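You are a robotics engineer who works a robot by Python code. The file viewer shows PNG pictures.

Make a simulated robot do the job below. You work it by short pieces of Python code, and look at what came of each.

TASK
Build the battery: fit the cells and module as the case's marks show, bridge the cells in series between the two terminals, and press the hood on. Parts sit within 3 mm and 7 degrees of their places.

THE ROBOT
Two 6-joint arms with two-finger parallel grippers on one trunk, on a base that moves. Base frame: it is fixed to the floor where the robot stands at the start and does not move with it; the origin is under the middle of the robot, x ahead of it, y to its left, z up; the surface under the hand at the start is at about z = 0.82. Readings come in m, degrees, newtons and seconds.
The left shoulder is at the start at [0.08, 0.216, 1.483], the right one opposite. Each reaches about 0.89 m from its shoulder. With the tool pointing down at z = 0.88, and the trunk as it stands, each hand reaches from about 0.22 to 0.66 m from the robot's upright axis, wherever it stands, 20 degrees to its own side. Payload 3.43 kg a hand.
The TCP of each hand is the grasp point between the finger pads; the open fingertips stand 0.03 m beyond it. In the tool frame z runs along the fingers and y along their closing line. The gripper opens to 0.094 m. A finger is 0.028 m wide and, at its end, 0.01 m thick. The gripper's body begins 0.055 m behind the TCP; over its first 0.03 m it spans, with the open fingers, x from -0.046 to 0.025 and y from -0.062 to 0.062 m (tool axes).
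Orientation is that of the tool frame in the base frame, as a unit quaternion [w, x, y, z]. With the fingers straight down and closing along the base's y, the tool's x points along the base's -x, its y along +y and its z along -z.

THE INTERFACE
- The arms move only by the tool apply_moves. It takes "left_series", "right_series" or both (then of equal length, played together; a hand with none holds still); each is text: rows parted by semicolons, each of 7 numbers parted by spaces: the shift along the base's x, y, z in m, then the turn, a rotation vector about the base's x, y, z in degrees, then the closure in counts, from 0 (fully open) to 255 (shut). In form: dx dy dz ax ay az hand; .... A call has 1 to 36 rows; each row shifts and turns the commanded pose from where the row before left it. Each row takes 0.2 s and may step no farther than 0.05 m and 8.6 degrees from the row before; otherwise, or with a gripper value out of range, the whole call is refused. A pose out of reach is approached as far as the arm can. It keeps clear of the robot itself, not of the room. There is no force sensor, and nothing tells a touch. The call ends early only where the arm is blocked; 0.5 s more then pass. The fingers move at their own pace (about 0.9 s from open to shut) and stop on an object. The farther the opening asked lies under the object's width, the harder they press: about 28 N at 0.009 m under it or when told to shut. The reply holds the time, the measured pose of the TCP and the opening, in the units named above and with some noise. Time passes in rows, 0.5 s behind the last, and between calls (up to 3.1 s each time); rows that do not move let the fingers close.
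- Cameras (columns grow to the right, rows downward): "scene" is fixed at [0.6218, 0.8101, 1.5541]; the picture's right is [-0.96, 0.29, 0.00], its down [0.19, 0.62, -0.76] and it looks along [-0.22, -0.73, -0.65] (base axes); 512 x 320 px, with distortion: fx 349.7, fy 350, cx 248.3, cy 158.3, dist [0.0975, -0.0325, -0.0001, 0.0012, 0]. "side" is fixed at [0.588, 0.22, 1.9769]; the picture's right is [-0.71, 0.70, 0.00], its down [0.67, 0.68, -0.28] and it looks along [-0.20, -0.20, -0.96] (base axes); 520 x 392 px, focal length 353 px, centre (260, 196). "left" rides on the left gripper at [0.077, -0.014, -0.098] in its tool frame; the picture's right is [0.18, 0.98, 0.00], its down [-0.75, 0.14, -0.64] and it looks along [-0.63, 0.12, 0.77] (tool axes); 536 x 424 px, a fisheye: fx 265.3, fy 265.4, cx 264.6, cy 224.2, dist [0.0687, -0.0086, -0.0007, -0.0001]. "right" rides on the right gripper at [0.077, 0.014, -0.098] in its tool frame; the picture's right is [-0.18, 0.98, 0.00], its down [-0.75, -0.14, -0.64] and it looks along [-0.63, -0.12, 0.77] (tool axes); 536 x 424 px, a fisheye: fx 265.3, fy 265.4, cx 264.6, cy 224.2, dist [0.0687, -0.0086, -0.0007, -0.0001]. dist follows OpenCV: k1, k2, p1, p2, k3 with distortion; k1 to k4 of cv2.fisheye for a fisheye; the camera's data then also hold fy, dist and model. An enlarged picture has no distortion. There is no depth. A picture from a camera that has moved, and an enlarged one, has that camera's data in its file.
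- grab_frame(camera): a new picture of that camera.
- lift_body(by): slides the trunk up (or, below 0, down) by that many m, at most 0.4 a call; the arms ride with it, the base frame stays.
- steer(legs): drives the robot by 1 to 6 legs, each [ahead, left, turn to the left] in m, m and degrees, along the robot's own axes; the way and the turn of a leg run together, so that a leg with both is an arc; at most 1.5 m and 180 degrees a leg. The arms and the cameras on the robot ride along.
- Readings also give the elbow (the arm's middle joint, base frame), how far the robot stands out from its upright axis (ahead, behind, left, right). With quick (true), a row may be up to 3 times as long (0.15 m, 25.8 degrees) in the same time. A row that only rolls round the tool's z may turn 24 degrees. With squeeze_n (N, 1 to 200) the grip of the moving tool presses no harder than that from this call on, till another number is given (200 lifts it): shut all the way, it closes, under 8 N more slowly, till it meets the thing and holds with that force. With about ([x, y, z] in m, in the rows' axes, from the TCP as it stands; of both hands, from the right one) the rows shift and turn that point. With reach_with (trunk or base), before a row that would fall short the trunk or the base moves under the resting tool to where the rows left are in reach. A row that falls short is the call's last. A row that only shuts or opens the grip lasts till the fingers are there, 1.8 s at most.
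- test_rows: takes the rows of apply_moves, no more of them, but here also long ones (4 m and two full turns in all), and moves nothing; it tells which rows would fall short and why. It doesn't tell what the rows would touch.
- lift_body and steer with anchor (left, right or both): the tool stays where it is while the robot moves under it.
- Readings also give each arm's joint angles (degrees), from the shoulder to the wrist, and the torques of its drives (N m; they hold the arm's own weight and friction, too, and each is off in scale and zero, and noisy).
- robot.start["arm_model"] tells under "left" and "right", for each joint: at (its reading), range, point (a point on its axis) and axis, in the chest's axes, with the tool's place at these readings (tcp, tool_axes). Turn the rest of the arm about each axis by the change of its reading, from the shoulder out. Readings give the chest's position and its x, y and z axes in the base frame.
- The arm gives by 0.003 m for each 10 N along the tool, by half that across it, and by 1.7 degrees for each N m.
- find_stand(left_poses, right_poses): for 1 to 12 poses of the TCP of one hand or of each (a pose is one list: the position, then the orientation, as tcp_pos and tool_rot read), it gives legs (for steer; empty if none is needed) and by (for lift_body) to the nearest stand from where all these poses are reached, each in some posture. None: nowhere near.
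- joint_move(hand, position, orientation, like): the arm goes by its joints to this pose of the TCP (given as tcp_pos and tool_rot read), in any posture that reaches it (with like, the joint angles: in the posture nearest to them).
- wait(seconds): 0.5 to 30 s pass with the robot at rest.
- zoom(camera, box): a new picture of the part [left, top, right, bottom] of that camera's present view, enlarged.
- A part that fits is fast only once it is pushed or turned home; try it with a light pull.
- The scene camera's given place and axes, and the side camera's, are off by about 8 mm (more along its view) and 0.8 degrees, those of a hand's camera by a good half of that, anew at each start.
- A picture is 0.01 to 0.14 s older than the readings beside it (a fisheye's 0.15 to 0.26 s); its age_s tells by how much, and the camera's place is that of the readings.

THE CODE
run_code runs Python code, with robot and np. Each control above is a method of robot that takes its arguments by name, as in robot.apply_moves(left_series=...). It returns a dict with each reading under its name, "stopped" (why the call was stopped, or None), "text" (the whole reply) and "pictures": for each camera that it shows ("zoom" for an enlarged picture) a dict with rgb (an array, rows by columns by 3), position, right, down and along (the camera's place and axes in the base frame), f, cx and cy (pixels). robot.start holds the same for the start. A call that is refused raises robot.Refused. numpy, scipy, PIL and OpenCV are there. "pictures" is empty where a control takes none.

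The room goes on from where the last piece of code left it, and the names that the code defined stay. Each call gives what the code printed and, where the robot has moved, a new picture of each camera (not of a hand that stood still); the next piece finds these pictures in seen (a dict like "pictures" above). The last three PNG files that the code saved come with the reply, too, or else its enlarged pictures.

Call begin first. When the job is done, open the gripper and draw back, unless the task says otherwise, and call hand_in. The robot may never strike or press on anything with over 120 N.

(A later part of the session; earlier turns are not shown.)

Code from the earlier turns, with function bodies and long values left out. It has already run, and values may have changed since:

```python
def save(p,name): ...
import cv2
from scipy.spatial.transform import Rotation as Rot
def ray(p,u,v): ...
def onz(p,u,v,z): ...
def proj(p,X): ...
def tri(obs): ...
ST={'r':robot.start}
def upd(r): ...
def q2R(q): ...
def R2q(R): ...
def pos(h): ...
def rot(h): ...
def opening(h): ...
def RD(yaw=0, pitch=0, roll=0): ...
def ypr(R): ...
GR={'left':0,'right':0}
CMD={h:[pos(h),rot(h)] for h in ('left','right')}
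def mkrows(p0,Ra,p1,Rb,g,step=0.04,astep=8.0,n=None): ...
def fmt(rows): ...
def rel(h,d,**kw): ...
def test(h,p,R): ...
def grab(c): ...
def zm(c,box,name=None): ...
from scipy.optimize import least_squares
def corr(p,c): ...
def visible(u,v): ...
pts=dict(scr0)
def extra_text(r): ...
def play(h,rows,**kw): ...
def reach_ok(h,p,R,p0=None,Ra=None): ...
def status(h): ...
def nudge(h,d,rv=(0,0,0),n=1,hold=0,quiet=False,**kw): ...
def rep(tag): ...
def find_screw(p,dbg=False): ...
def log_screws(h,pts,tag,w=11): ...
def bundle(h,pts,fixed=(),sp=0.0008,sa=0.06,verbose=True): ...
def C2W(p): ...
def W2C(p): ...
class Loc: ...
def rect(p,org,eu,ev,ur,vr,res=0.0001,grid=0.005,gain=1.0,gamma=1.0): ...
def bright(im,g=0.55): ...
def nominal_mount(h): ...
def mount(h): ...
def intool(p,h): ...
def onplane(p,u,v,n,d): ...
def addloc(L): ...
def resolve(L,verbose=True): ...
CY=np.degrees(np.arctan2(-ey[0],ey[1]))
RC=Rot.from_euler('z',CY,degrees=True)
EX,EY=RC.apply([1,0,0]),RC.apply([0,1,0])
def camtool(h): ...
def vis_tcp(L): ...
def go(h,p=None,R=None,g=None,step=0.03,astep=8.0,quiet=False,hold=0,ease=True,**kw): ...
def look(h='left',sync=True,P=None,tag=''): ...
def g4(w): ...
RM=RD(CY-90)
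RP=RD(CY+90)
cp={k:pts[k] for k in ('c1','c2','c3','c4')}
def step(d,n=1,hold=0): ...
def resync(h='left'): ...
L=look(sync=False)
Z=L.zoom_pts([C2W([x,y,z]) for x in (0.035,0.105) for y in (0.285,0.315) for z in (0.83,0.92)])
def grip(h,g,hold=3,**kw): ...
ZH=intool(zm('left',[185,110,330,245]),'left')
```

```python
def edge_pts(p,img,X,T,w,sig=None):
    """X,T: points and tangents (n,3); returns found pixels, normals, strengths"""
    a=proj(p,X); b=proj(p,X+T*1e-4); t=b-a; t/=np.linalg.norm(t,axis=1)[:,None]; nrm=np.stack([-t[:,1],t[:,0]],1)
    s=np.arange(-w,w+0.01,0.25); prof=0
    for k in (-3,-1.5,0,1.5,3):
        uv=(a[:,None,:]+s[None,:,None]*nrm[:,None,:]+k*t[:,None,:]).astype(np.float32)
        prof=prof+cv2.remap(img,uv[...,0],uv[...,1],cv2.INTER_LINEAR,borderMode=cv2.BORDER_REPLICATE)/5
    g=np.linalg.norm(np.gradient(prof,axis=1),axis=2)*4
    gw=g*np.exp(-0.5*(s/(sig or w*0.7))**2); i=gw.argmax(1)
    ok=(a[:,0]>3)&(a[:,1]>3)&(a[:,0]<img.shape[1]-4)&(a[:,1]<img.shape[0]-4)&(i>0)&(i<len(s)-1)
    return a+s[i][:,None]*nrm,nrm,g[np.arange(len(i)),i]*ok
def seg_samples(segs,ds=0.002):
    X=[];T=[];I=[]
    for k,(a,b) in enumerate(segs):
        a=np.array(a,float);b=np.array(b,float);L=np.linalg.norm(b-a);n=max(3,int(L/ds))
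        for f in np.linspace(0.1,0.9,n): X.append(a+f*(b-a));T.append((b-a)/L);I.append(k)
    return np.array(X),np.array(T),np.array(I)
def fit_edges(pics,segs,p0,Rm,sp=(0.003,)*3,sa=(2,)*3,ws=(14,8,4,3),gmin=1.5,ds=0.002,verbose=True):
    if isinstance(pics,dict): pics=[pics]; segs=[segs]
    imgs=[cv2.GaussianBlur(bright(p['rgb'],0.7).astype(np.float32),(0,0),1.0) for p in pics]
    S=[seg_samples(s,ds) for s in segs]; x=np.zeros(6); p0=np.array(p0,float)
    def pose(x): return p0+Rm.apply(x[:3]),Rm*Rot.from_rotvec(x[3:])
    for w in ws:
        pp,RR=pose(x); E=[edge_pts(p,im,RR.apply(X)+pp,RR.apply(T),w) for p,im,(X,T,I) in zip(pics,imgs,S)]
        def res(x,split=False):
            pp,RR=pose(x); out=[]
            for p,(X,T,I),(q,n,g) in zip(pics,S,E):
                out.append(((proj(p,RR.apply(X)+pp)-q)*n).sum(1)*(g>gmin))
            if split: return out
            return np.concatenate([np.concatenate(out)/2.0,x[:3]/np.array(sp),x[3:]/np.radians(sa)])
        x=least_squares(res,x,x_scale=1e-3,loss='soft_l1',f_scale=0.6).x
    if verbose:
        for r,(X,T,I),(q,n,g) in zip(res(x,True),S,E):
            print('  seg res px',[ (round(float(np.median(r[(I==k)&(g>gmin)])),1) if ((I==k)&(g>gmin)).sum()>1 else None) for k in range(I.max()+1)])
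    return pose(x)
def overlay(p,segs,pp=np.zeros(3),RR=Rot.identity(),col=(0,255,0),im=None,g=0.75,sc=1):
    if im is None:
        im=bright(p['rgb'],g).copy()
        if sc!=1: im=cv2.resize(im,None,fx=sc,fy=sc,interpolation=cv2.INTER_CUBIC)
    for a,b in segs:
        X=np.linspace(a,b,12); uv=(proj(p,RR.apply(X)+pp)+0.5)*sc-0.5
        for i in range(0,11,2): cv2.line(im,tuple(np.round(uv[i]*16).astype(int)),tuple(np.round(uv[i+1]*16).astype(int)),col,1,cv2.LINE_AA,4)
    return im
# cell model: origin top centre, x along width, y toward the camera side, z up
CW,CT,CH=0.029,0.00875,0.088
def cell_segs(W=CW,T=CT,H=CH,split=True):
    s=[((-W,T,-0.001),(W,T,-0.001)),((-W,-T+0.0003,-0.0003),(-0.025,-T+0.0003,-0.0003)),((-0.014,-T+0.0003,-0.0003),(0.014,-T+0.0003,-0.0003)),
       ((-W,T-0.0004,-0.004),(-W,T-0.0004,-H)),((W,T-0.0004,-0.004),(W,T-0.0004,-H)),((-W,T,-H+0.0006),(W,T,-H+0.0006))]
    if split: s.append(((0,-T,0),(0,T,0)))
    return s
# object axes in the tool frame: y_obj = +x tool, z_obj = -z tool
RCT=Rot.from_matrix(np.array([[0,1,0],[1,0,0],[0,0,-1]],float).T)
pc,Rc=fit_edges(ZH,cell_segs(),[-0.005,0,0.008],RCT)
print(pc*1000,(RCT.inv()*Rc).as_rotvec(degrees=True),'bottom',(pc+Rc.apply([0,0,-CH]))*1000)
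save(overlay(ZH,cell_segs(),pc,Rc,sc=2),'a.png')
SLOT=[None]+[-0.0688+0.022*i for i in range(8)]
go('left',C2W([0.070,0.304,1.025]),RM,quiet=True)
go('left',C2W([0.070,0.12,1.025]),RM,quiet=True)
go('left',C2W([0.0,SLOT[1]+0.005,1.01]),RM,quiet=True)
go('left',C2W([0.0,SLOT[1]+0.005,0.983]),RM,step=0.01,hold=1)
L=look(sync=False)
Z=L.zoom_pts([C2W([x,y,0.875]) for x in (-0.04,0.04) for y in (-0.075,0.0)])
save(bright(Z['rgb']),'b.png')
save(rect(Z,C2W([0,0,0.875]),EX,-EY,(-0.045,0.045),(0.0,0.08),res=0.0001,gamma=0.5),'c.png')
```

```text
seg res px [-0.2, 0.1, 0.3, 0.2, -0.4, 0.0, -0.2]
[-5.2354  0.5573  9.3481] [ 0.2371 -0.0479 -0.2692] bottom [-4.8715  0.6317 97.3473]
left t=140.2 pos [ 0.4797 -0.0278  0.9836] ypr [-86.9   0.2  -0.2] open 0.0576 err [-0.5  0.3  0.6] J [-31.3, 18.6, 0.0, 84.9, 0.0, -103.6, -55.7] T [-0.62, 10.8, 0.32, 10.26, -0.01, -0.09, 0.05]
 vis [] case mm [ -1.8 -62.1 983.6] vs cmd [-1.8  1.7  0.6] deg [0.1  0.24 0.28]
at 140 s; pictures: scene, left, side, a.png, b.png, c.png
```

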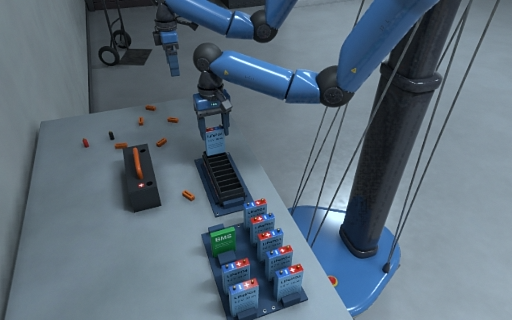

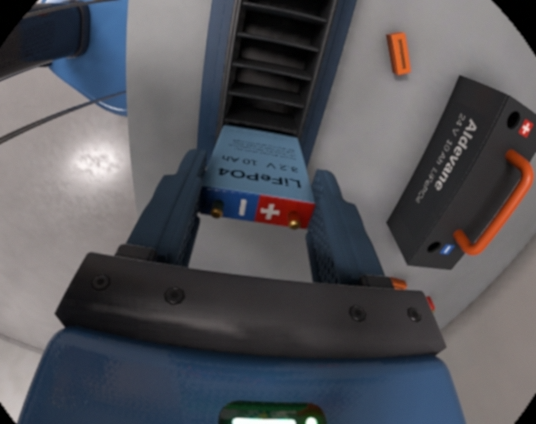

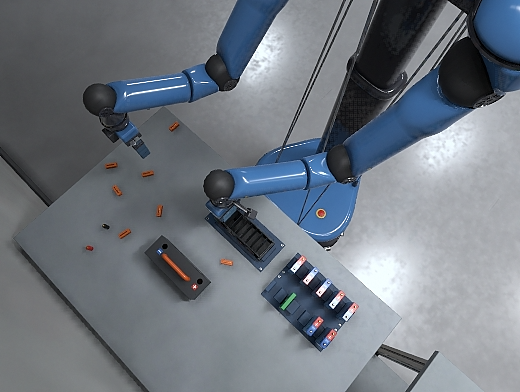

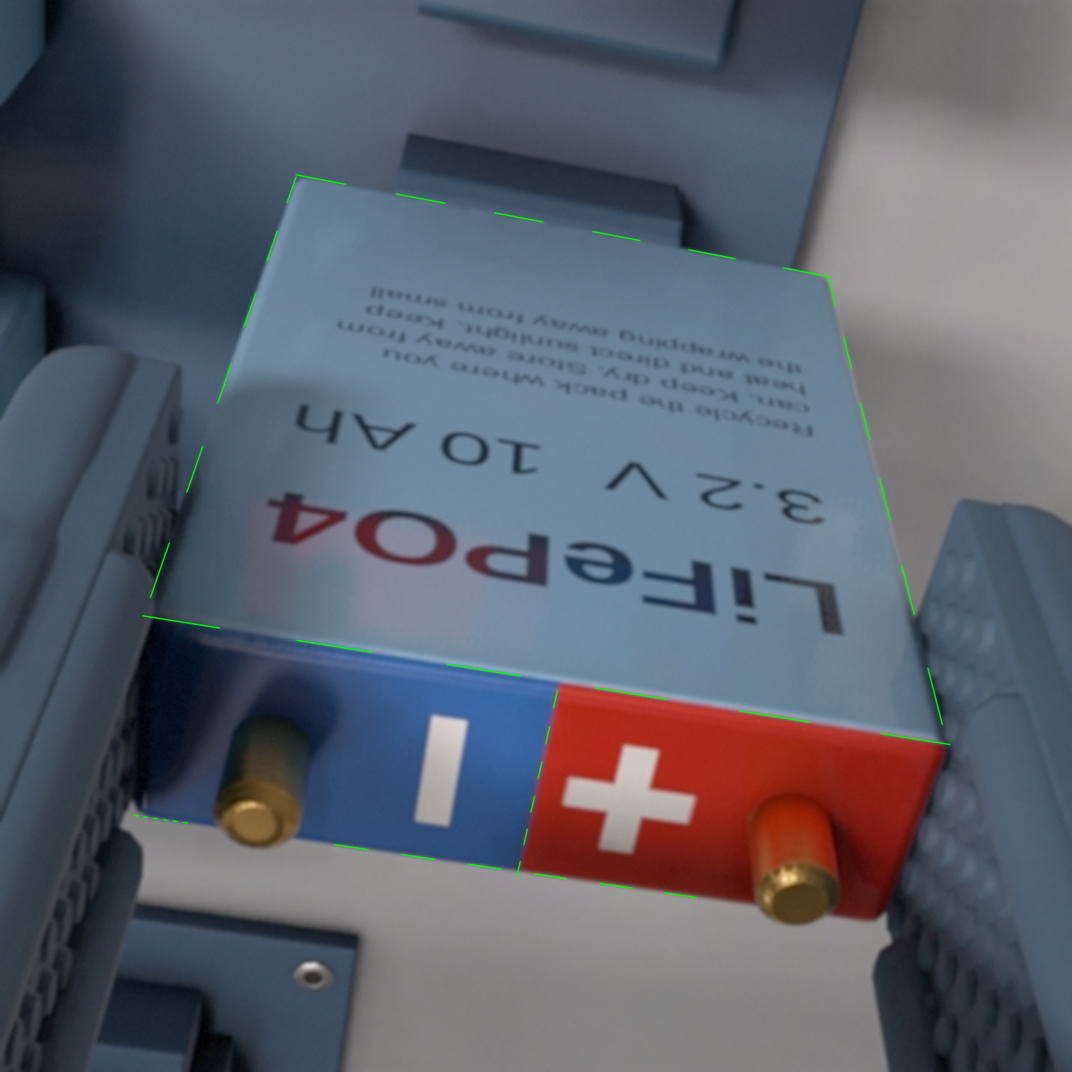

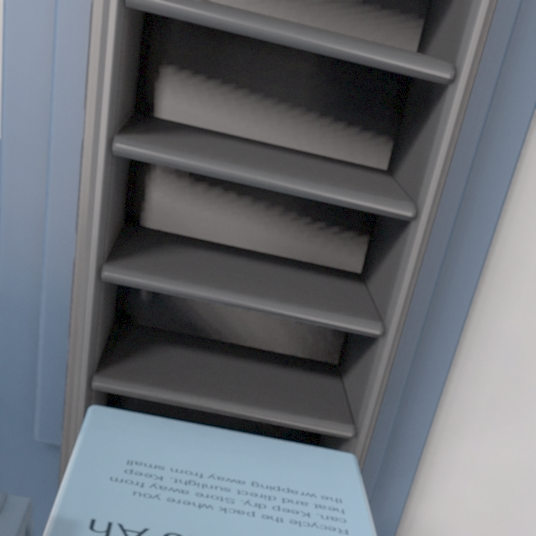

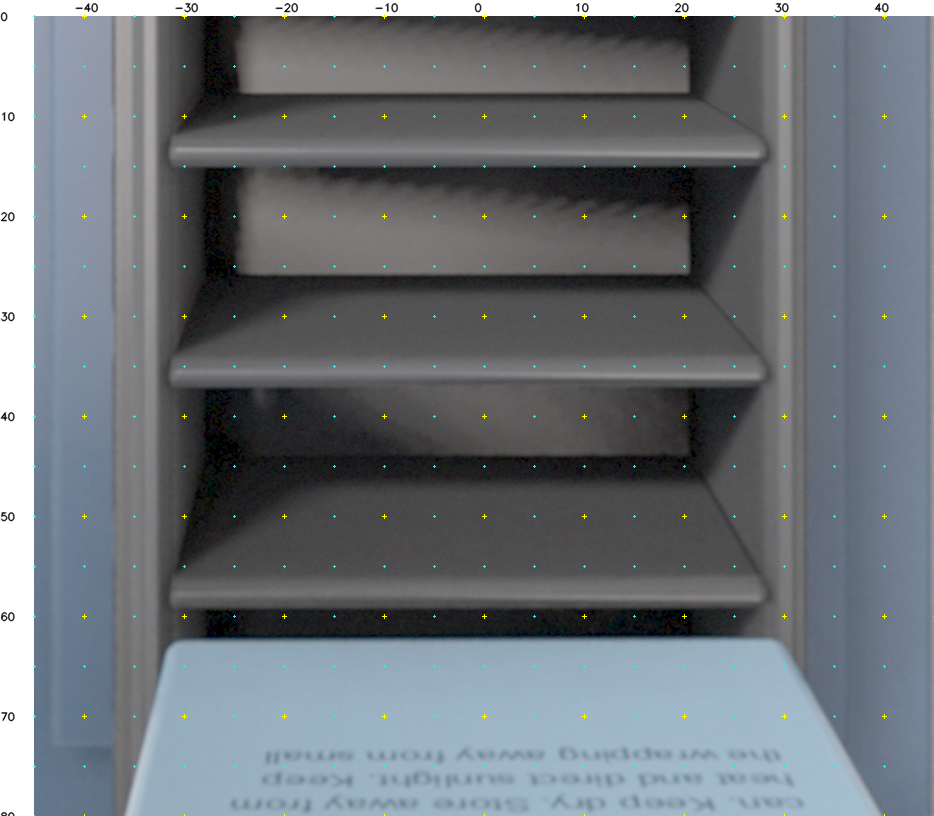

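```python
DIV=[-0.0798+0.022*i for i in range(8)]
ZR=0.875
def case_segs(camC,ymin,ymax,ends=True,plate=True):
    s=[]
    for y in DIV:
        if not ymin<y<ymax: continue
        v=np.array([y-camC[1],ZR-camC[2]]); v/=np.linalg.norm(v); n=np.array([-v[1],v[0]])
        n*=np.sign(n[0])*np.sign(y-camC[1])
        s.append(((-0.026,y+0.0015*n[0],ZR+0.0015*n[1]),(0.026,y+0.0015*n[0],ZR+0.0015*n[1])))
    if plate:
        for x in (-0.0599,0.0599): s.append(((x,max(ymin-0.005,-0.12),0.8262),(x,min(ymax,0.12),0.8262)))
    return s
def case_loc(h,ymin,ymax,name=None,verbose=True,plate=True):
    L=Loc(h,{},verbose=False); camC=W2C(L.C)
    segs=case_segs(camC,ymin,ymax,plate=plate)
    Z=L.zoom_pts([C2W(q) for s in segs for q in s],margin=4)
    # move the case about the camera centre; priors as for the readings
    sg=[(np.array(a)-camC,np.array(b)-camC) for a,b in segs]
    pp,RR=fit_edges(Z,sg,L.C,RC,sp=(0.0008,)*3,sa=(0.06,)*3,ws=(12,7,4,3),gmin=1.0,ds=0.004,verbose=verbose)
    if name: save(overlay(Z,sg,pp,RR,g=0.55,sc=2),name)
    D=RC*RR.inv()
    C=L.C+D.apply(L.C-pp); M=D.as_matrix()@L.M
    if verbose: print('  cam shift',np.round((C-L.C)*1000,1),np.round(D.as_rotvec(degrees=True),2))
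    L.C,L.M=C,M; L.P=L.fix(L.raw); L.p,L.R=vis_tcp(L); L.Z=L.fix(Z)
    return L
L=case_loc('left',-0.06,0.012,'a.png')
def held_bottom(L,pc,Rc,H=CH):
    b=W2C(L.p+L.R.apply(pc+Rc.apply([0,0,-H]))); Rw=RC.inv()*L.R*Rc
    if Rw.apply([1,0,0])[0]<0: Rw=Rw*Rot.from_euler('z',180,degrees=True)
    return b,Rw.as_rotvec(degrees=True)
print(W2C(L.p)*1000,held_bottom(L,pc,Rc))
Z=L.zoom_pts([C2W([x,y,0.875]) for x in (-0.04,0.04) for y in (-0.075,0.0)])
save(rect(Z,C2W([0,0,0.875]),EX,-EY,(-0.045,0.045),(0.0,0.08),res=0.0001,gamma=0.5),'c.png')
```

```text
seg res px [-0.3, 2.0, -0.3, -0.1, 0.0, -0.2]
  cam shift [ 1.7 -0.3  0.1] [-0.01 -0.01 -0.01]
[ -0.1003 -62.4604 983.6791] (array([ 0.0002, -0.0672,  0.8863]), array([0.3361, 0.1724, 0.0016]))
at 140 s; pictures: a.png, c.png
```

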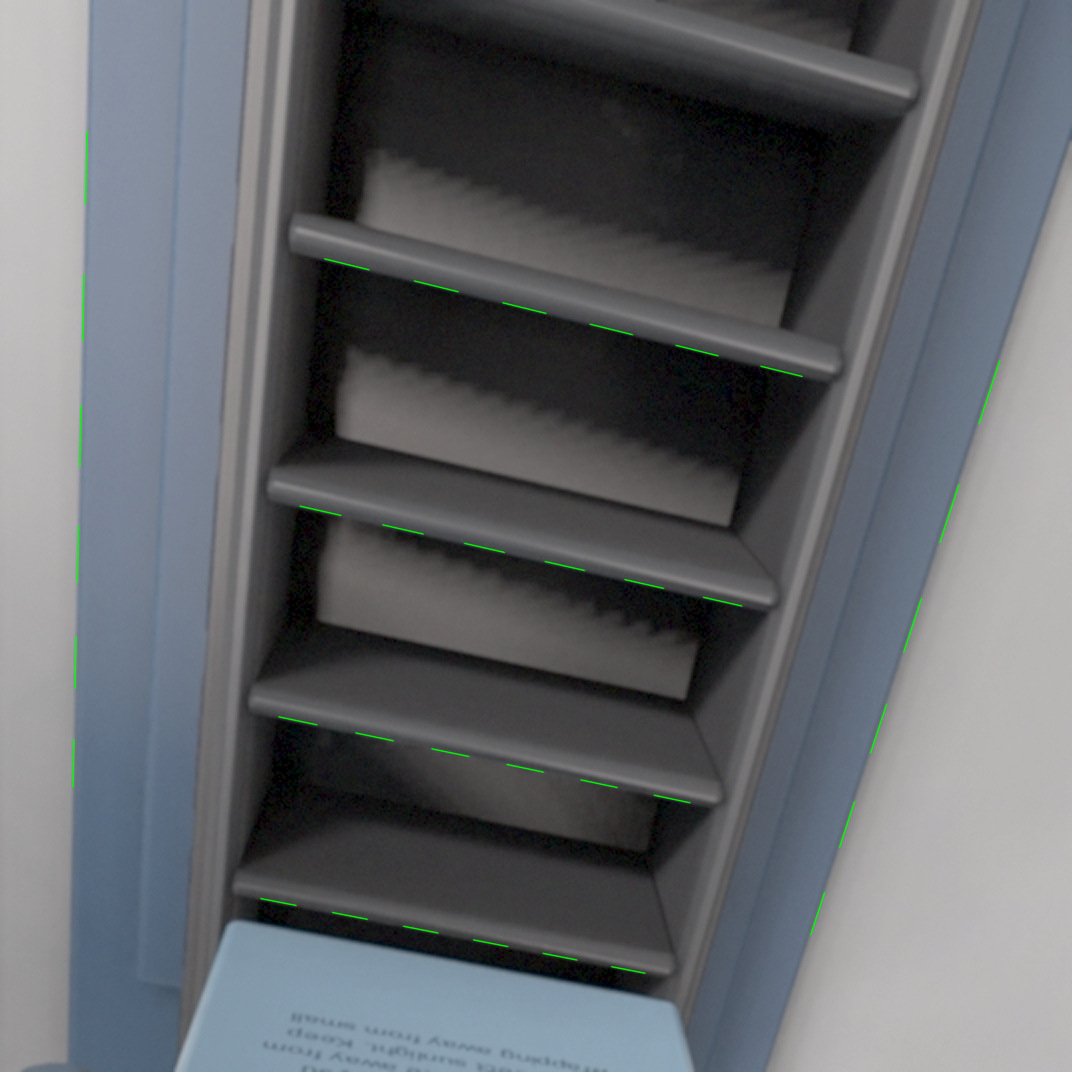

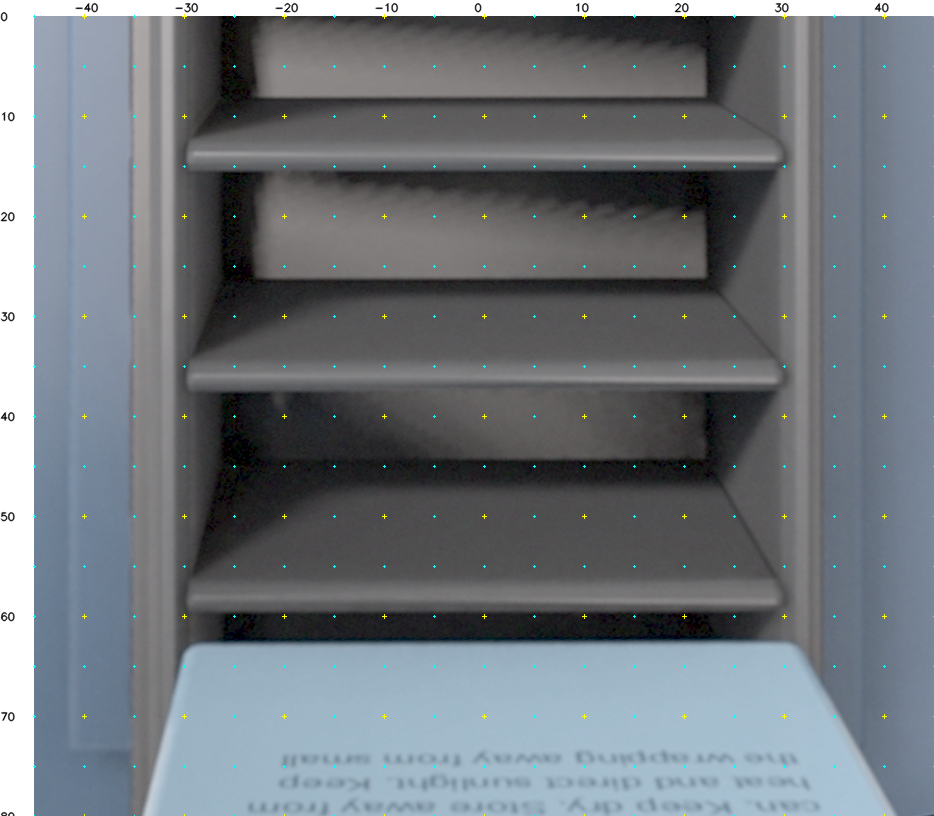

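```python
def about_nudge(h,dC,rvC,pivotW,n=1,**kw):
    """shift a point (pivot, world) by dC and turn by rvC, both in case axes"""
    rv=RC.apply(rvC); Rr=Rot.from_rotvec(rv,degrees=True); off=CMD[h][0]-pivotW
    d=RC.apply(dC)+Rr.apply(off)-off
    return nudge(h,d,rv,n=n,**kw)
def tq(h='left'): 
    T=ST['r'][h+'_joint torques']; return [T[0],T[1],T[3],T[5]]
def servo_slot(y,pc,Rc,zb=0.8795,H=CH,it=6,tol=0.0005,side=1,plate=True):
    for i in range(it):
        L=case_loc('left',*( (y+0.005,y+0.08) if side>0 else (y-0.08,y-0.005)),verbose=False,plate=plate)
        CMD['left']=[L.p,L.R]
        b,rv=held_bottom(L,pc,Rc,H); e=np.array([0,y,zb])-b
        print('  bottom err mm',np.round(-e*1000,1),'tilt',np.round(rv,2),tq())
        if abs(e[0])<tol and abs(e[1])<tol and abs(e[2])<0.002 and np.abs(rv).max()<0.4: return L
        k=0.8; e[:2]*=k
        if e[2]>-0.001 and e[2]<0.002: e[2]=0
        rv=np.where(np.abs(rv)>0.2,rv,0)
        about_nudge('left',e,-rv*k,C2W(b),n=max(1,int(np.linalg.norm(e)/0.003)),quiet=True,hold=1)
    return None
L=servo_slot(SLOT[1],pc,Rc)
def inhand(pc,Rc,name=None,segs=None):
    Z=intool(zm('left',[185,110,330,245]),'left')
    segs=segs or cell_segs()
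    p,R=fit_edges(Z,segs,pc,Rc,verbose=False)
    if name: save(overlay(Z,segs,p,R),name)
    return p,R
if L:
    for i in range(4):
        nudge('left',[0,0,-0.003],quiet=True)
        L=case_loc('left',SLOT[1]+0.005,SLOT[1]+0.08,verbose=False); b,rv=held_bottom(L,pc,Rc)
        p2,R2=inhand(pc,Rc,'a.png')
        print(np.round(b*1000,1),np.round(rv,2),'cmd z %.1f'%(CMD['left'][0][2]*1000),'tcp z %.1f'%(L.p[2]*1000),'slip',np.round((p2-pc)*1000,1),np.round((Rc.inv()*R2).as_rotvec(degrees=True),1),tq())
        if abs(L.p[2]-CMD['left'][0][2])>0.003 or np.linalg.norm(p2-pc)>0.0015: break
```

```text
bottom err mm [0.2 1.6 6.8] tilt [0.34 0.17 0.  ] [-0.62, 10.8, 10.26, -0.09]
  bottom err mm [0.  0.5 0.2] tilt [-0.19  0.43 -0.12] [-1.11, 11.42, 9.88, -0.05]
  bottom err mm [-0.4 -0.3 -0.1] tilt [-0.2  -0.06 -0.03] [-0.78, 10.81, 10.45, 0.13]
[  0.8 -69.7 876.1] [-0.27 -0.06 -0.06] cmd z 973.7 tcp z 973.4 slip [ 0.  -0.1 -0. ] [ 0. -0. -0.] [-0.79, 11.14, 10.19, 0.0]
[  0.7 -69.6 874.9] [-0.26 -0.08 -0.09] cmd z 970.7 tcp z 972.2 slip [ 0.  -0.1 -0. ] [ 0. -0.  0.] [-0.68, 10.9, 10.12, 0.07]
[  0.5 -69.5 871.7] [-0.29 -0.13 -0.03] cmd z 967.7 tcp z 969.0 slip [ 0.1 -0.1 -0.1] [-0.1 -0.1  0. ] [-0.82, 10.67, 9.86, 0.06]
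[  0.7 -69.4 869.6] [-0.23 -0.05  0.05] cmd z 964.7 tcp z 966.9 slip [ 0.6 -0.2 -0.9] [-0.7 -0.1  0.1] [-0.14, 11.53, 9.94, 0.0]
at 144 s; pictures: scene, left, side, a.png
```

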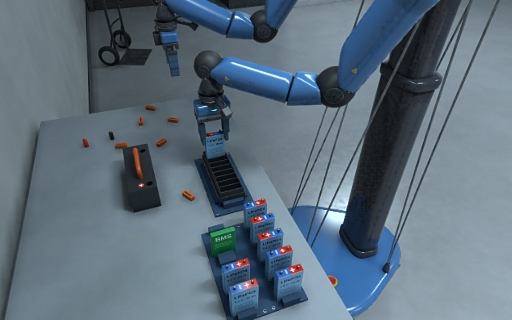

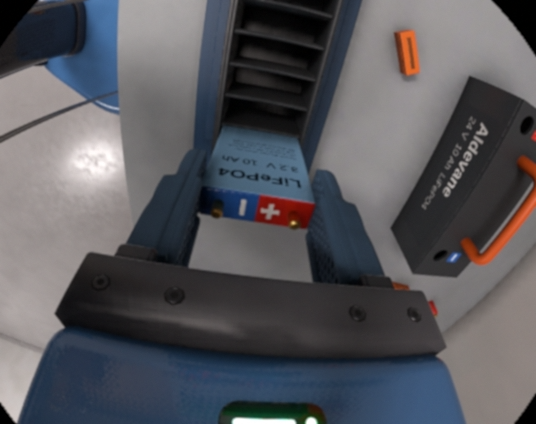

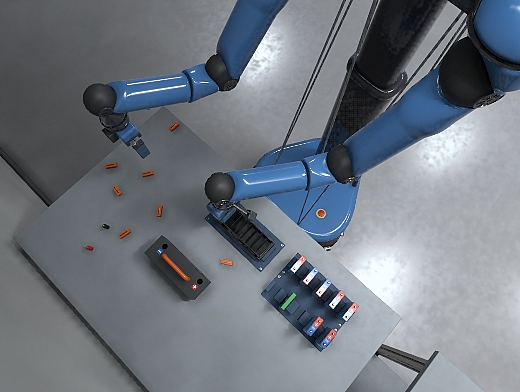

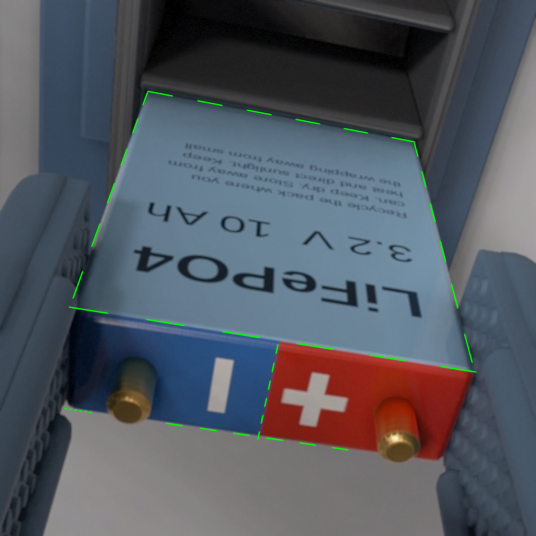

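```python
def top_segs(W=CW,T=CT,H=0.035):
    s=cell_segs(W,T,H); del s[5]; return s
for i in range(14):
    nudge('left',[0,0,-0.004 if CMD['left'][0][2]>0.934 else -0.002],quiet=True)
    L=case_loc('left',SLOT[1]+0.005,SLOT[1]+0.075,verbose=False); b,rv=held_bottom(L,pc,Rc)
    p2,R2=inhand(pc,Rc,'a.png',top_segs())
    print(np.round(b*1000,1),np.round(rv,2),'cmd z %.1f'%(CMD['left'][0][2]*1000),'tcp z %.1f'%(L.p[2]*1000),'slip',np.round((p2-pc)*1000,1),np.round((Rc.inv()*R2).as_rotvec(degrees=True),1),tq())
    if abs(L.p[2]-CMD['left'][0][2])>0.0042 or np.linalg.norm(p2-pc)>0.002: break
```

```text
[  0.6 -69.3 865.2] [-0.23 -0.06  0.01] cmd z 960.7 tcp z 962.5 slip [-0.6  0.2  0.9] [ 0.4  0.7 -0.5] [-0.84, 10.58, 10.71, 0.11]
[  0.2 -69.2 860.3] [-0.33 -0.1  -0.06] cmd z 956.7 tcp z 957.6 slip [-0.5  0.2  0.8] [ 0.5  0.7 -0.5] [-0.67, 11.52, 9.88, 0.08]
[ -0.2 -69.6 854.6] [-0.21  0.    0.01] cmd z 952.7 tcp z 951.9 slip [-0.4  0.2  0.6] [ 0.6  0.6 -0.4] [-0.74, 11.23, 10.05, 0.13]
[  0.  -69.5 852.3] [-0.08  0.01 -0.03] cmd z 948.7 tcp z 949.6 slip [-0.4  0.2  0.6] [ 0.6  0.6 -0.4] [-0.96, 11.11, 10.24, 0.05]
[  0.6 -69.8 845.6] [-0.25 -0.07  0.02] cmd z 944.7 tcp z 942.9 slip [-0.2  0.1  0.3] [ 0.7  0.4 -0.4] [-0.99, 11.37, 10.49, -0.1]
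[ -0.2 -68.9 842.8] [-0.16 -0.1  -0.03] cmd z 940.7 tcp z 940.1 slip [-0.4  0.2  0.6] [ 0.6  0.5 -0.4] [-1.02, 10.59, 10.57, 0.01]
[ -0.1 -69.8 840.1] [-0.27  0.02 -0.07] cmd z 936.7 tcp z 937.4 slip [-0.4  0.2  0.6] [ 0.6  0.5 -0.4] [-0.63, 10.73, 10.32, 0.0]
[ -0.3 -69.  835.5] [-0.2  -0.16 -0.07] cmd z 932.7 tcp z 932.8 slip [-0.4  0.2  0.6] [ 0.6  0.5 -0.4] [-0.41, 10.44, 10.42, -0.05]
[ -0.4 -69.1 834.1] [-0.33 -0.05 -0.05] cmd z 930.7 tcp z 931.4 slip [-0.4  0.2  0.6] [ 0.6  0.5 -0.4] [-0.33, 10.91, 9.87, -0.04]
[  0.1 -69.4 831.7] [ 0.17 -0.16 -0.12] cmd z 928.7 tcp z 929.0 slip [-0.3  0.1  0.5] [ 0.7  0.5 -0.4] [-0.87, 11.03, 10.02, -0.06]
[ -0.1 -70.1 829.8] [0.22 0.04 0.  ] cmd z 926.7 tcp z 927.1 slip [-0.3  0.1  0.5] [ 0.7  0.5 -0.4] [-0.35, 10.25, 8.87, 0.26]
[ -0.1 -70.2 829.7] [ 0.18  0.13 -0.01] cmd z 924.7 tcp z 927.0 slip [-0.3  0.1  0.5] [ 0.7  0.5 -0.4] [0.07, 8.68, 7.24, 0.72]
[ -0.1 -70.1 829.6] [ 0.12  0.12 -0.01] cmd z 922.7 tcp z 927.0 slip [-0.3  0.1  0.5] [ 0.7  0.5 -0.3] [-0.03, 8.71, 5.94, 0.67]
at 150 s; pictures: scene, left, side, a.png
```

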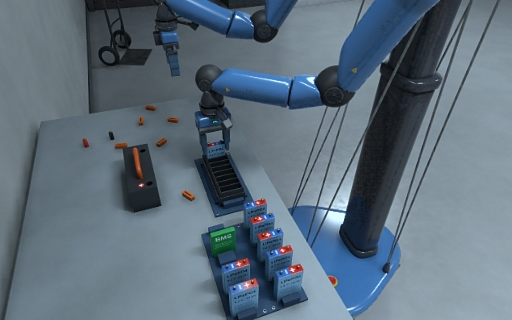

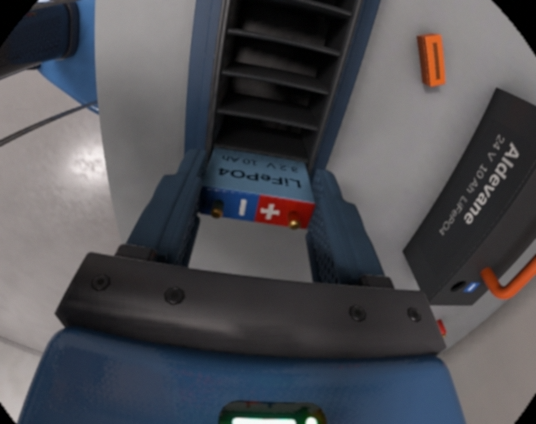

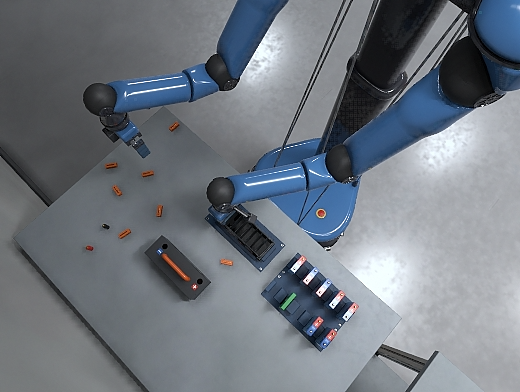

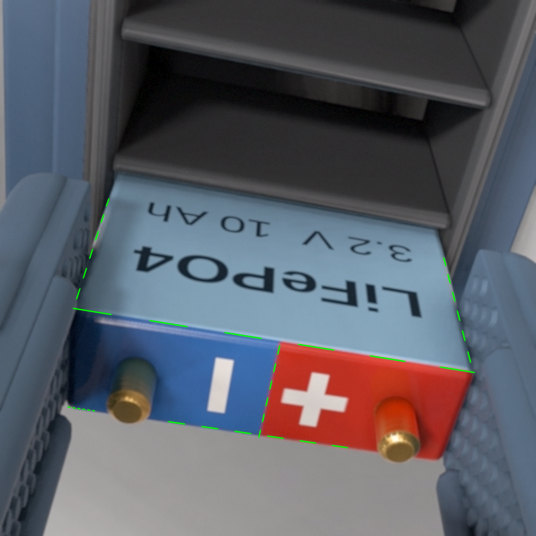

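```python
def rep(y,top=True):
    L=case_loc('left',y+0.005,y+0.075,verbose=False); b,rv=held_bottom(L,pc,Rc)
    p2,R2=inhand(pc,Rc,'a.png',top_segs())
    print(np.round(b*1000,1),np.round(rv,2),'cmd z %.1f'%(CMD['left'][0][2]*1000),'tcp z %.1f'%(L.p[2]*1000),'slip',np.round((p2-pc)*1000,1),np.round((Rc.inv()*R2).as_rotvec(degrees=True),1),tq())
    return L
for dz in (-2,-2,4,4,2,2):
    nudge('left',[0,0,dz/1000],quiet=True,hold=1); rep(SLOT[1])
```

```text
[ -0.1 -70.2 829.6] [ 0.18  0.04 -0.01] cmd z 920.7 tcp z 926.9 slip [-0.3  0.2  0.5] [ 0.7  0.5 -0.4] [-0.55, 6.98, 4.93, 0.21]
[ -0.1 -70.2 829.6] [ 0.28 -0.04 -0.  ] cmd z 918.7 tcp z 926.9 slip [-0.3  0.2  0.5] [ 0.7  0.6 -0.4] [-0.85, 6.36, 3.32, 0.87]
[  0.1 -70.2 829.6] [ 0.32 -0.    0.  ] cmd z 922.7 tcp z 926.9 slip [-0.3  0.2  0.4] [ 0.8  0.6 -0.4] [-0.95, 8.59, 7.4, 0.61]
[  0.2 -70.3 829.6] [ 0.26 -0.04  0.01] cmd z 926.7 tcp z 926.9 slip [-0.3  0.2  0.4] [ 0.8  0.7 -0.4] [-0.44, 10.63, 10.32, 0.18]
[ -0.1 -69.3 830.5] [ 0.15 -0.13 -0.07] cmd z 928.7 tcp z 927.9 slip [-0.3  0.2  0.4] [ 0.7  0.6 -0.4] [-0.32, 11.17, 9.54, -0.07]
[  0.6 -69.2 832.2] [ 0.25 -0.2  -0.04] cmd z 930.7 tcp z 929.6 slip [-0.2  0.1  0.3] [ 0.7  0.6 -0.3] [-1.1, 10.91, 10.3, 0.05]
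at 154 s; pictures: scene, left, side, a.png
```

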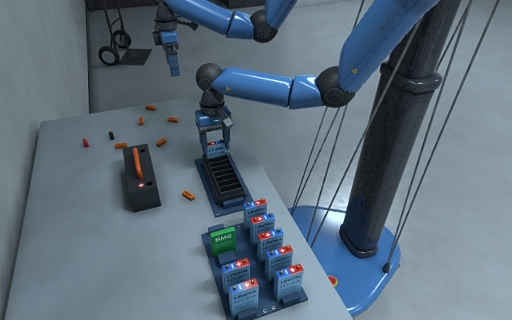

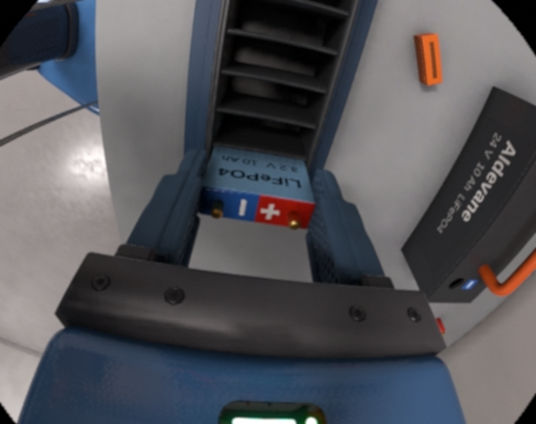

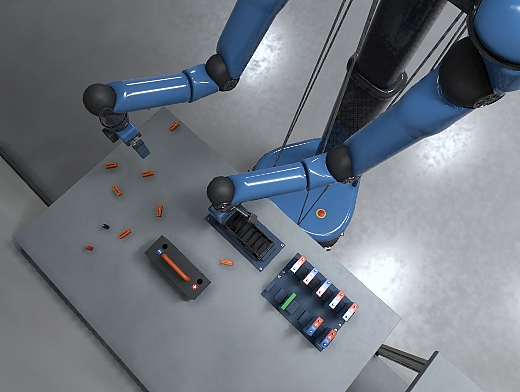

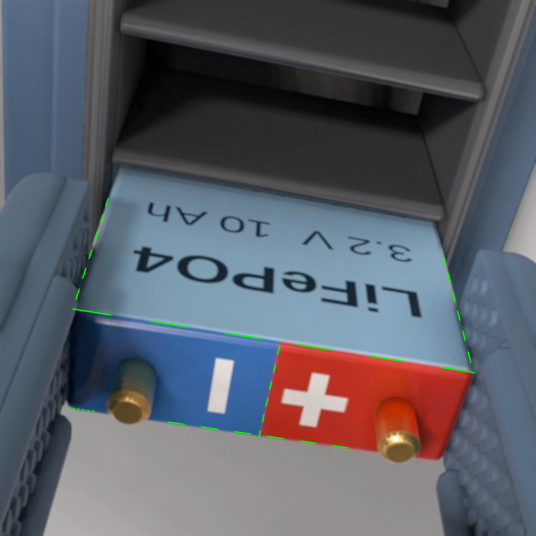

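```python
nudge('left',RC.apply([-0.0003,0.0005,0]),quiet=True)
nudge('left',[0,0,-0.005],n=2,quiet=True,hold=1); L=rep(SLOT[1])
grip('left',g4(0.076),hold=2)
CMD['left']=[L.p,L.R]
go('left',C2W([0,SLOT[1]+0.005,0.985]),RM,step=0.015,quiet=True)
go('left',C2W([0.03,0.07,0.97]),RD(CY),hold=1,quiet=True)
La=look(); Za=La.zoom_pts([C2W([x,y,z]) for x in (0.0,0.032) for y in (0.045,0.08) for z in (0.83,0.875)])
go('left',C2W([0.09,0.07,0.97]),RD(CY),hold=1,quiet=True)
Lb=look(); Zb=Lb.zoom_pts([C2W([x,y,z]) for x in (0.0,0.032) for y in (0.045,0.08) for z in (0.83,0.875)])
print(W2C(La.C),W2C(Lb.C))
save(np.hstack([rect(Z_,C2W([0,0,0.830]),EY,EX,(0.045,0.08),(0.01,0.04),res=0.00007,gamma=0.45,grid=0.001) for Z_ in (Za,Zb)]),'a.png')
```

```text
[  0.1 -69.1 829.7] [ 0.16 -0.2  -0.08] cmd z 925.7 tcp z 927.0 slip [-0.3  0.2  0.4] [ 0.8  0.7 -0.4] [-0.99, 10.28, 8.54, -0.1]
left t=156.1 pos [ 0.4798 -0.0296  0.9256] ypr [-87.   -0.    0.2] open 0.0757 err [ 1.  -2.2 -0.1] J [-31.5, 18.2, 0.0, 75.1, 0.0, -93.1, -55.5] T [-0.66, 10.11, 0.54, 9.45, -0.07, 0.0, 0.08]
 vis ['c2', 'c3', 'r1', 'r2', 'r4'] case mm [ 30.3  70.5 968.7] vs cmd [ 0.3  0.5 -1.3] deg [-0.08 -0.13 -0.12]
 vis ['c3', 'c4', 'r1', 'r2'] case mm [ 88.6  70.8 970.6] vs cmd [-1.4  0.8  0.6] deg [-0.11 -0.06  0.03]
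[-0.0448  0.0601  1.0661] [0.0137 0.0603 1.0682]
at 163 s; pictures: scene, left, side, a.png
```

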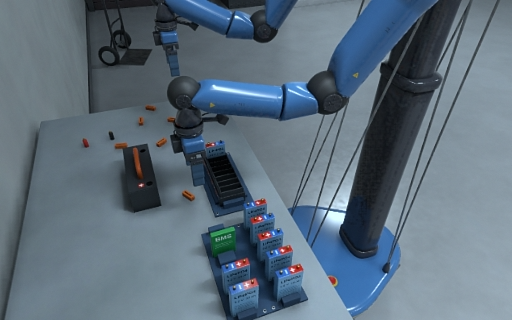

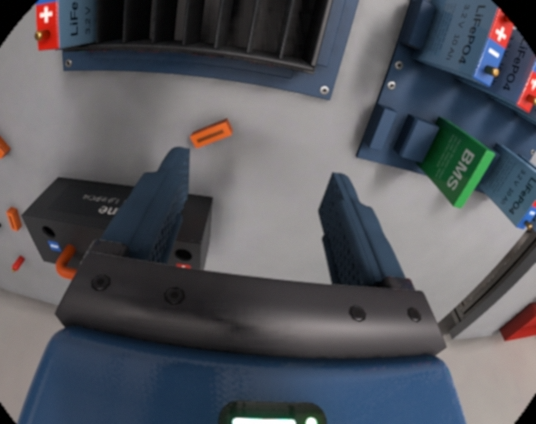

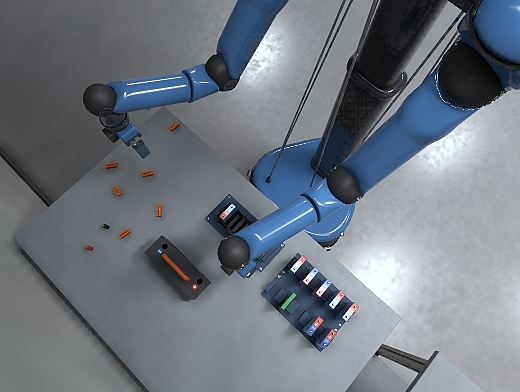

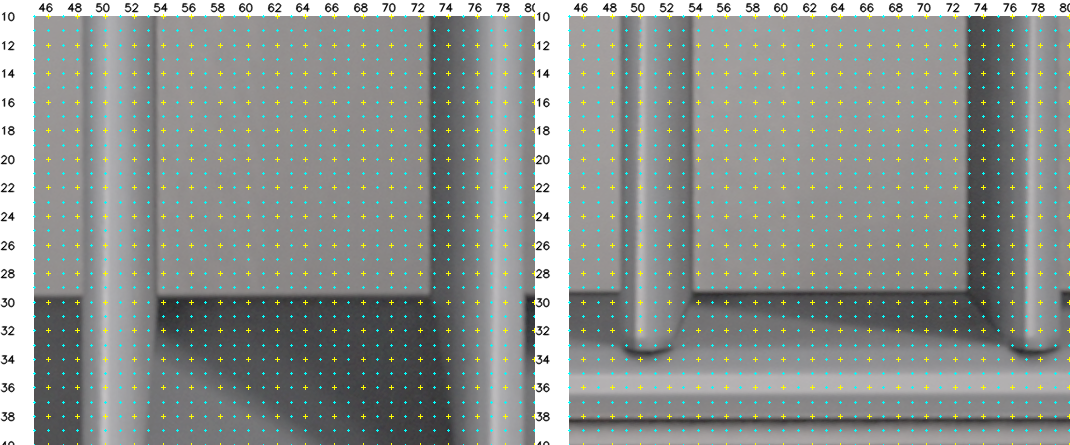

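```python
def case_loc(h,ymin,ymax,name=None,verbose=True,plate=True,scr=True):
    L=Loc(h,{k:pts[k] for k in ('c1','c2','c3','c4')} if scr else {},verbose=False,maxerr=0.004); camC=W2C(L.C)
    segs=case_segs(camC,ymin,ymax,plate=plate and len(L.obs)<2)
    if segs:
        Z=L.zoom_pts([C2W(q) for s in segs for q in s],margin=8)
        sg=[(np.array(a)-camC,np.array(b)-camC) for a,b in segs]
        pp,RR=fit_edges(Z,sg,L.C,RC,sp=(0.0008 if len(L.obs)<2 else 0.0002,)*3,sa=(0.06 if len(L.obs)<2 else 0.03,)*3,ws=(12,7,4,3) if len(L.obs)<2 else (6,4,3),gmin=1.0,ds=0.004,verbose=verbose)
        if name: save(overlay(Z,sg,pp,RR,g=0.55,sc=2),name)
        D=RC*RR.inv(); C=L.C+D.apply(L.C-pp); M=D.as_matrix()@L.M
        if verbose: print('  screws',len(L.obs),'cam shift',np.round((C-L.C)*1000,1),np.round(D.as_rotvec(degrees=True),2))
        L.C,L.M=C,M; L.P=L.fix(L.raw)
    L.p,L.R=vis_tcp(L)
    return L
def see_cell(zexp,segs,off=0.005,name=None):
    L=Loc('left',{},verbose=False); p,R=vis_tcp(L)
    T=intool(L.raw,'left'); uv=proj(T,[[x,y,z] for x in (-0.02,0.01) for y in (-0.035,0.035) for z in (zexp-0.012,zexp+0.05)])
    Z=intool(zm('left',[*(uv.min(0)-3),*(uv.max(0)+3)]),'left')
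    p0=R.inv().apply(see_cell.target-p)
    a,b=fit_edges(Z,segs,p0,RCT,sp=(0.0015,0.0015,0.001),sa=(0.5,0.5,1.0),ws=(20,10,5,3),verbose=False)
    if name: save(overlay(Z,segs,a,b),name)
    return a,b
def pick_cell(x,y,Rg,ztop=0.913,off=0.005,segs=None,zlift=1.0,zg=0.922):
    segs=segs or top_segs(H=0.04); h='left'
    sgn=np.sign(Rg.apply([1,0,0])@EY)
    tgt=lambda z: C2W([x,y+sgn*off,z])
    see_cell.target=C2W([x,y,ztop])
    go(h,tgt(0.99),Rg,g=g4(0.078),quiet=True)
    go(h,tgt(0.958),Rg,step=0.012,quiet=True,hold=1)
    a,b=see_cell(0.958-ztop,segs); print(' hover: part in tool',np.round(a*1000,1),np.round((RCT.inv()*b).as_rotvec(degrees=True),1))
    e=a-np.array([-off,0,0.958-ztop]); assert np.abs(e).max()<0.006
    CMD[h][0]=CMD[h][0]-Rg.apply(e)*np.array([0.8,0.8,0.5])
    go(h,tgt(zg),Rg,step=0.01,quiet=True,hold=1)
    for i in range(3):
        a,b=see_cell(zg-ztop,segs,name='a.png'); print(' down: part in tool',np.round(a*1000,1),np.round((RCT.inv()*b).as_rotvec(degrees=True),1))
        e=a-np.array([-off,0,zg-ztop]); assert np.abs(e).max()<0.005
        if abs(e[0])<0.0012 and abs(e[1]-0.0005)<0.0012: break
        nudge(h,Rg.apply([e[0]*0.8,(e[1]-0.0005)*0.8,0]),quiet=True,hold=1)
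    GR[h]=g4(0.062); play(h,[[0]*6+[GR[h]]]*2)
    GR[h]=255; play(h,[[0]*6+[255]]*4); print(' opening',opening(h)); assert 0.055<opening(h)<0.060
    rel(h,[0,0,0.034],step=0.01,quiet=True)
    rel(h,[0,0,zlift-CMD[h][0][2]],step=0.02,quiet=True,hold=1)
    return a,b
def near_colour(pc,Rc):
    Z=intool(zm('left',[185,110,330,245]),'left'); out={}
    for sx in (-1,1):
        q=pc+Rc.apply([sx*0.0135,0.006,0]); u,v=proj(Z,q)[0]; c=Z['rgb'][int(v)-3:int(v)+4,int(u)-3:int(u)+4].reshape(-1,3).mean(0)
        side='near' if CMD['left'][1].apply(Rc.apply([sx,0,0]))@EX<0 else 'far'
        out[side]='+' if c[0]>c[2] else '-'
    return out
def insert(y,pc,Rc,H=CH,side=1,tsegs=None,plate=True):
    h='left'; tsegs=tsegs or top_segs(); rng=(y+0.005,y+0.075) if side>0 else (y-0.075,y-0.005)
    L=servo_slot(y,pc,Rc,H=H,side=side,plate=plate,it=8,tol=0.0006)
    assert L is not None,'no convergence'
    pr,Rr=inhand(pc,Rc,None,tsegs)
    zb=held_bottom(L,pc,Rc,H)[0][2]; T0=np.mean([ST['r']['left_joint torques'][3]])
    def chk():
        L=case_loc(h,*rng,verbose=False,plate=plate); b,rv=held_bottom(L,pc,Rc,H); p2,R2=inhand(pr,Rr,'b.png',tsegs)
        lag=L.p[2]-CMD[h][0][2]; slip=np.linalg.norm(p2-pr)
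        print('  ',np.round((b-[0,y,0])*1000,1),np.round(rv,1),'lag %.1f slip %.1f'%(lag*1000,slip*1000),np.round((Rr.inv()*R2).as_rotvec(degrees=True),1),tq())
        return L,b,lag,slip
    for dz in (0.004,0.004,0.005,0.012,0.012,0.008):
        nudge(h,[0,0,-dz],n=int(np.ceil(dz/0.004)),quiet=True); L,b,lag,slip=chk()
        assert lag<0.004 and slip<0.002 and ST['r']['left_joint torques'][3]>T0-2.5,'blocked'
    e=np.array([0,y,0])-b; e[2]=0
    if np.abs(e).max()>0.0004: nudge(h,RC.apply(e*0.7),quiet=True)
    for i in range(6):
        nudge(h,[0,0,-0.003 if i==0 else -0.002],quiet=True); L,b,lag,slip=chk()
        if ST['r']['left_joint torques'][3]<T0-2.0 and lag>0.002: break
    assert abs(b[2]-0.8297)<0.0018,'not at floor'
    nudge(h,[0,0,lag-0.001],quiet=True)
    GR[h]=g4(0.074); play(h,[[0]*6+[GR[h]]]*3)
    CMD[h]=[L.p-[0,0,0.001],L.R]
    rel(h,[0,0,0.065],step=0.015,quiet=True); status(h)
def do_cell(k,x,y,want,flip=False):
    Rg=RP if flip else RM; zl=1.027 if x>0 else 1.0
    go('left',C2W([x*0.9,0.15,1.0]),Rg,quiet=True)
    pick_cell(x,y,Rg,zlift=zl)
    pc,Rc=inhand([-0.005,0.0005,0.009],RCT,'a.png',cell_segs())
    print(' in hand',np.round(pc*1000,1),np.round((RCT.inv()*Rc).as_rotvec(degrees=True),1))
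    go('left',C2W([x,0.16,zl]),Rg,quiet=True)
    if flip: go('left',None,RD(CY),quiet=True); go('left',None,RM,quiet=True)
    pol=near_colour(pc,Rc); print(' polarity',pol); assert pol['near']==want
    off=-(pc+Rc.apply([0,0,-CH]))[0]
    go('left',C2W([0,max(SLOT[k]+off+0.012,0.0) if k<5 else SLOT[k]+off+0.012,1.0]),RM,quiet=True)
    go('left',C2W([0,SLOT[k]+off+0.001,0.995]),RM,quiet=True,step=0.015)
    go('left',C2W([0,SLOT[k]+off,0.982]),RM,quiet=True,step=0.008,hold=1)
    globals().update(pc=pc,Rc=Rc)
    insert(SLOT[k],pc,Rc)
go('left',C2W([0.03,0.1,1.0]),RD(CY),quiet=True)
do_cell(2,-0.030,0.200,'+')
```

```text
hover: part in tool [-4.4 -1.7 44.1] [ 0.2  0.  -0.1]
 down: part in tool [-6.8  1.1  8. ] [ 0.5  0.1 -0.1]
 down: part in tool [-4.1 -0.3  8.8] [ 0.6  0.2 -0.1]
 opening 0.0574
 in hand [-5.5  0.4  9.5] [ 0.5 -0.2  0.1]
 polarity {'near': '+', 'far': '-'}
  bottom err mm [ 2.  -0.8  5.4] tilt [ 0.65 -0.22  0.33] [-0.69, 10.66, 10.37, -0.05]
  bottom err mm [0.1 0.5 1.1] tilt [ 0.07 -0.09 -0.13] [-0.77, 10.29, 9.87, 0.09]
   [ -0.5   0.3 877. ] [ 0.1 -0.  -0.1] lag 0.4 slip 0.4 [ 0.1 -0.   0. ] [-0.76, 10.1, 10.19, 0.05]
   [ -0.5  -0.2 873.5] [ 0.  -0.1 -0.2] lag 0.9 slip 0.4 [ 0.1 -0.1  0. ] [-0.26, 10.35, 10.08, -0.09]
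   [ -0.7  -0.9 866.1] [ 0.1 -0.1 -0.1] lag -1.6 slip 0.6 [ 0.2 -0.2  0.1] [-1.03, 9.78, 10.04, -0.29]
   [ -0.6  -1.  855.6] [-0.1 -0.  -0. ] lag -0.0 slip 0.8 [ 0.3 -0.3  0.2] [-0.05, 10.1, 9.6, -0.15]
   [ -0.6  -1.4 843. ] [-0.4 -0.1  0. ] lag -0.7 slip 1.2 [ 0.1 -0.5  0.3] [0.66, 8.94, 9.1, -0.61]
   [ -0.7  -1.5 836.4] [-0.4 -0.1 -0. ] lag 0.7 slip 1.5 [-0.3 -0.6  0.3] [0.5, 9.18, 8.46, -0.86]
   [ -0.5  -1.6 833.4] [-0.6 -0.  -0. ] lag 0.6 slip 2.1 [-1.  -0.6  0.3] [1.41, 8.8, 8.19, -0.99]
   [ -0.1  -1.7 829.9] [-0.4 -0.  -0. ] lag -0.7 slip 1.6 [-0.4 -0.5  0.3] [0.94, 9.28, 8.23, -0.81]
   [  0.   -1.7 829.1] [-0.4 -0.1  0. ] lag 0.4 slip 1.5 [-0.3 -0.5  0.4] [1.08, 8.89, 7.34, -0.4]
   [ -0.   -2.  827.7] [-0.4 -0.3 -0.1] lag 1.0 slip 1.5 [-0.3 -0.5  0.3] [1.52, 7.29, 5.98, -0.39]
   [  0.1  -1.9 827.7] [-0.4 -0.3 -0.1] lag 3.0 slip 1.5 [-0.3 -0.5  0.3] [0.74, 6.86, 5.05, 0.0]
Traceback (most recent call last):
  File "code27", line 91, in <module>
    do_cell(2,-0.030,0.200,'+')
    ~~~~~~~^^^^^^^^^^^^^^^^^^^^
  File "code27", line 89, in do_cell
    insert(SLOT[k],pc,Rc)
    ~~~~~~^^^^^^^^^^^^^^^
  File "code27", line 70, in insert
    assert abs(b[2]-0.8297)<0.0018,'not at floor'
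           ^^^^^^^^^^^^^^^^^^^^^^^
AssertionError: not at floor
at 195 s; pictures: scene, left, side, a.png, b.png
```

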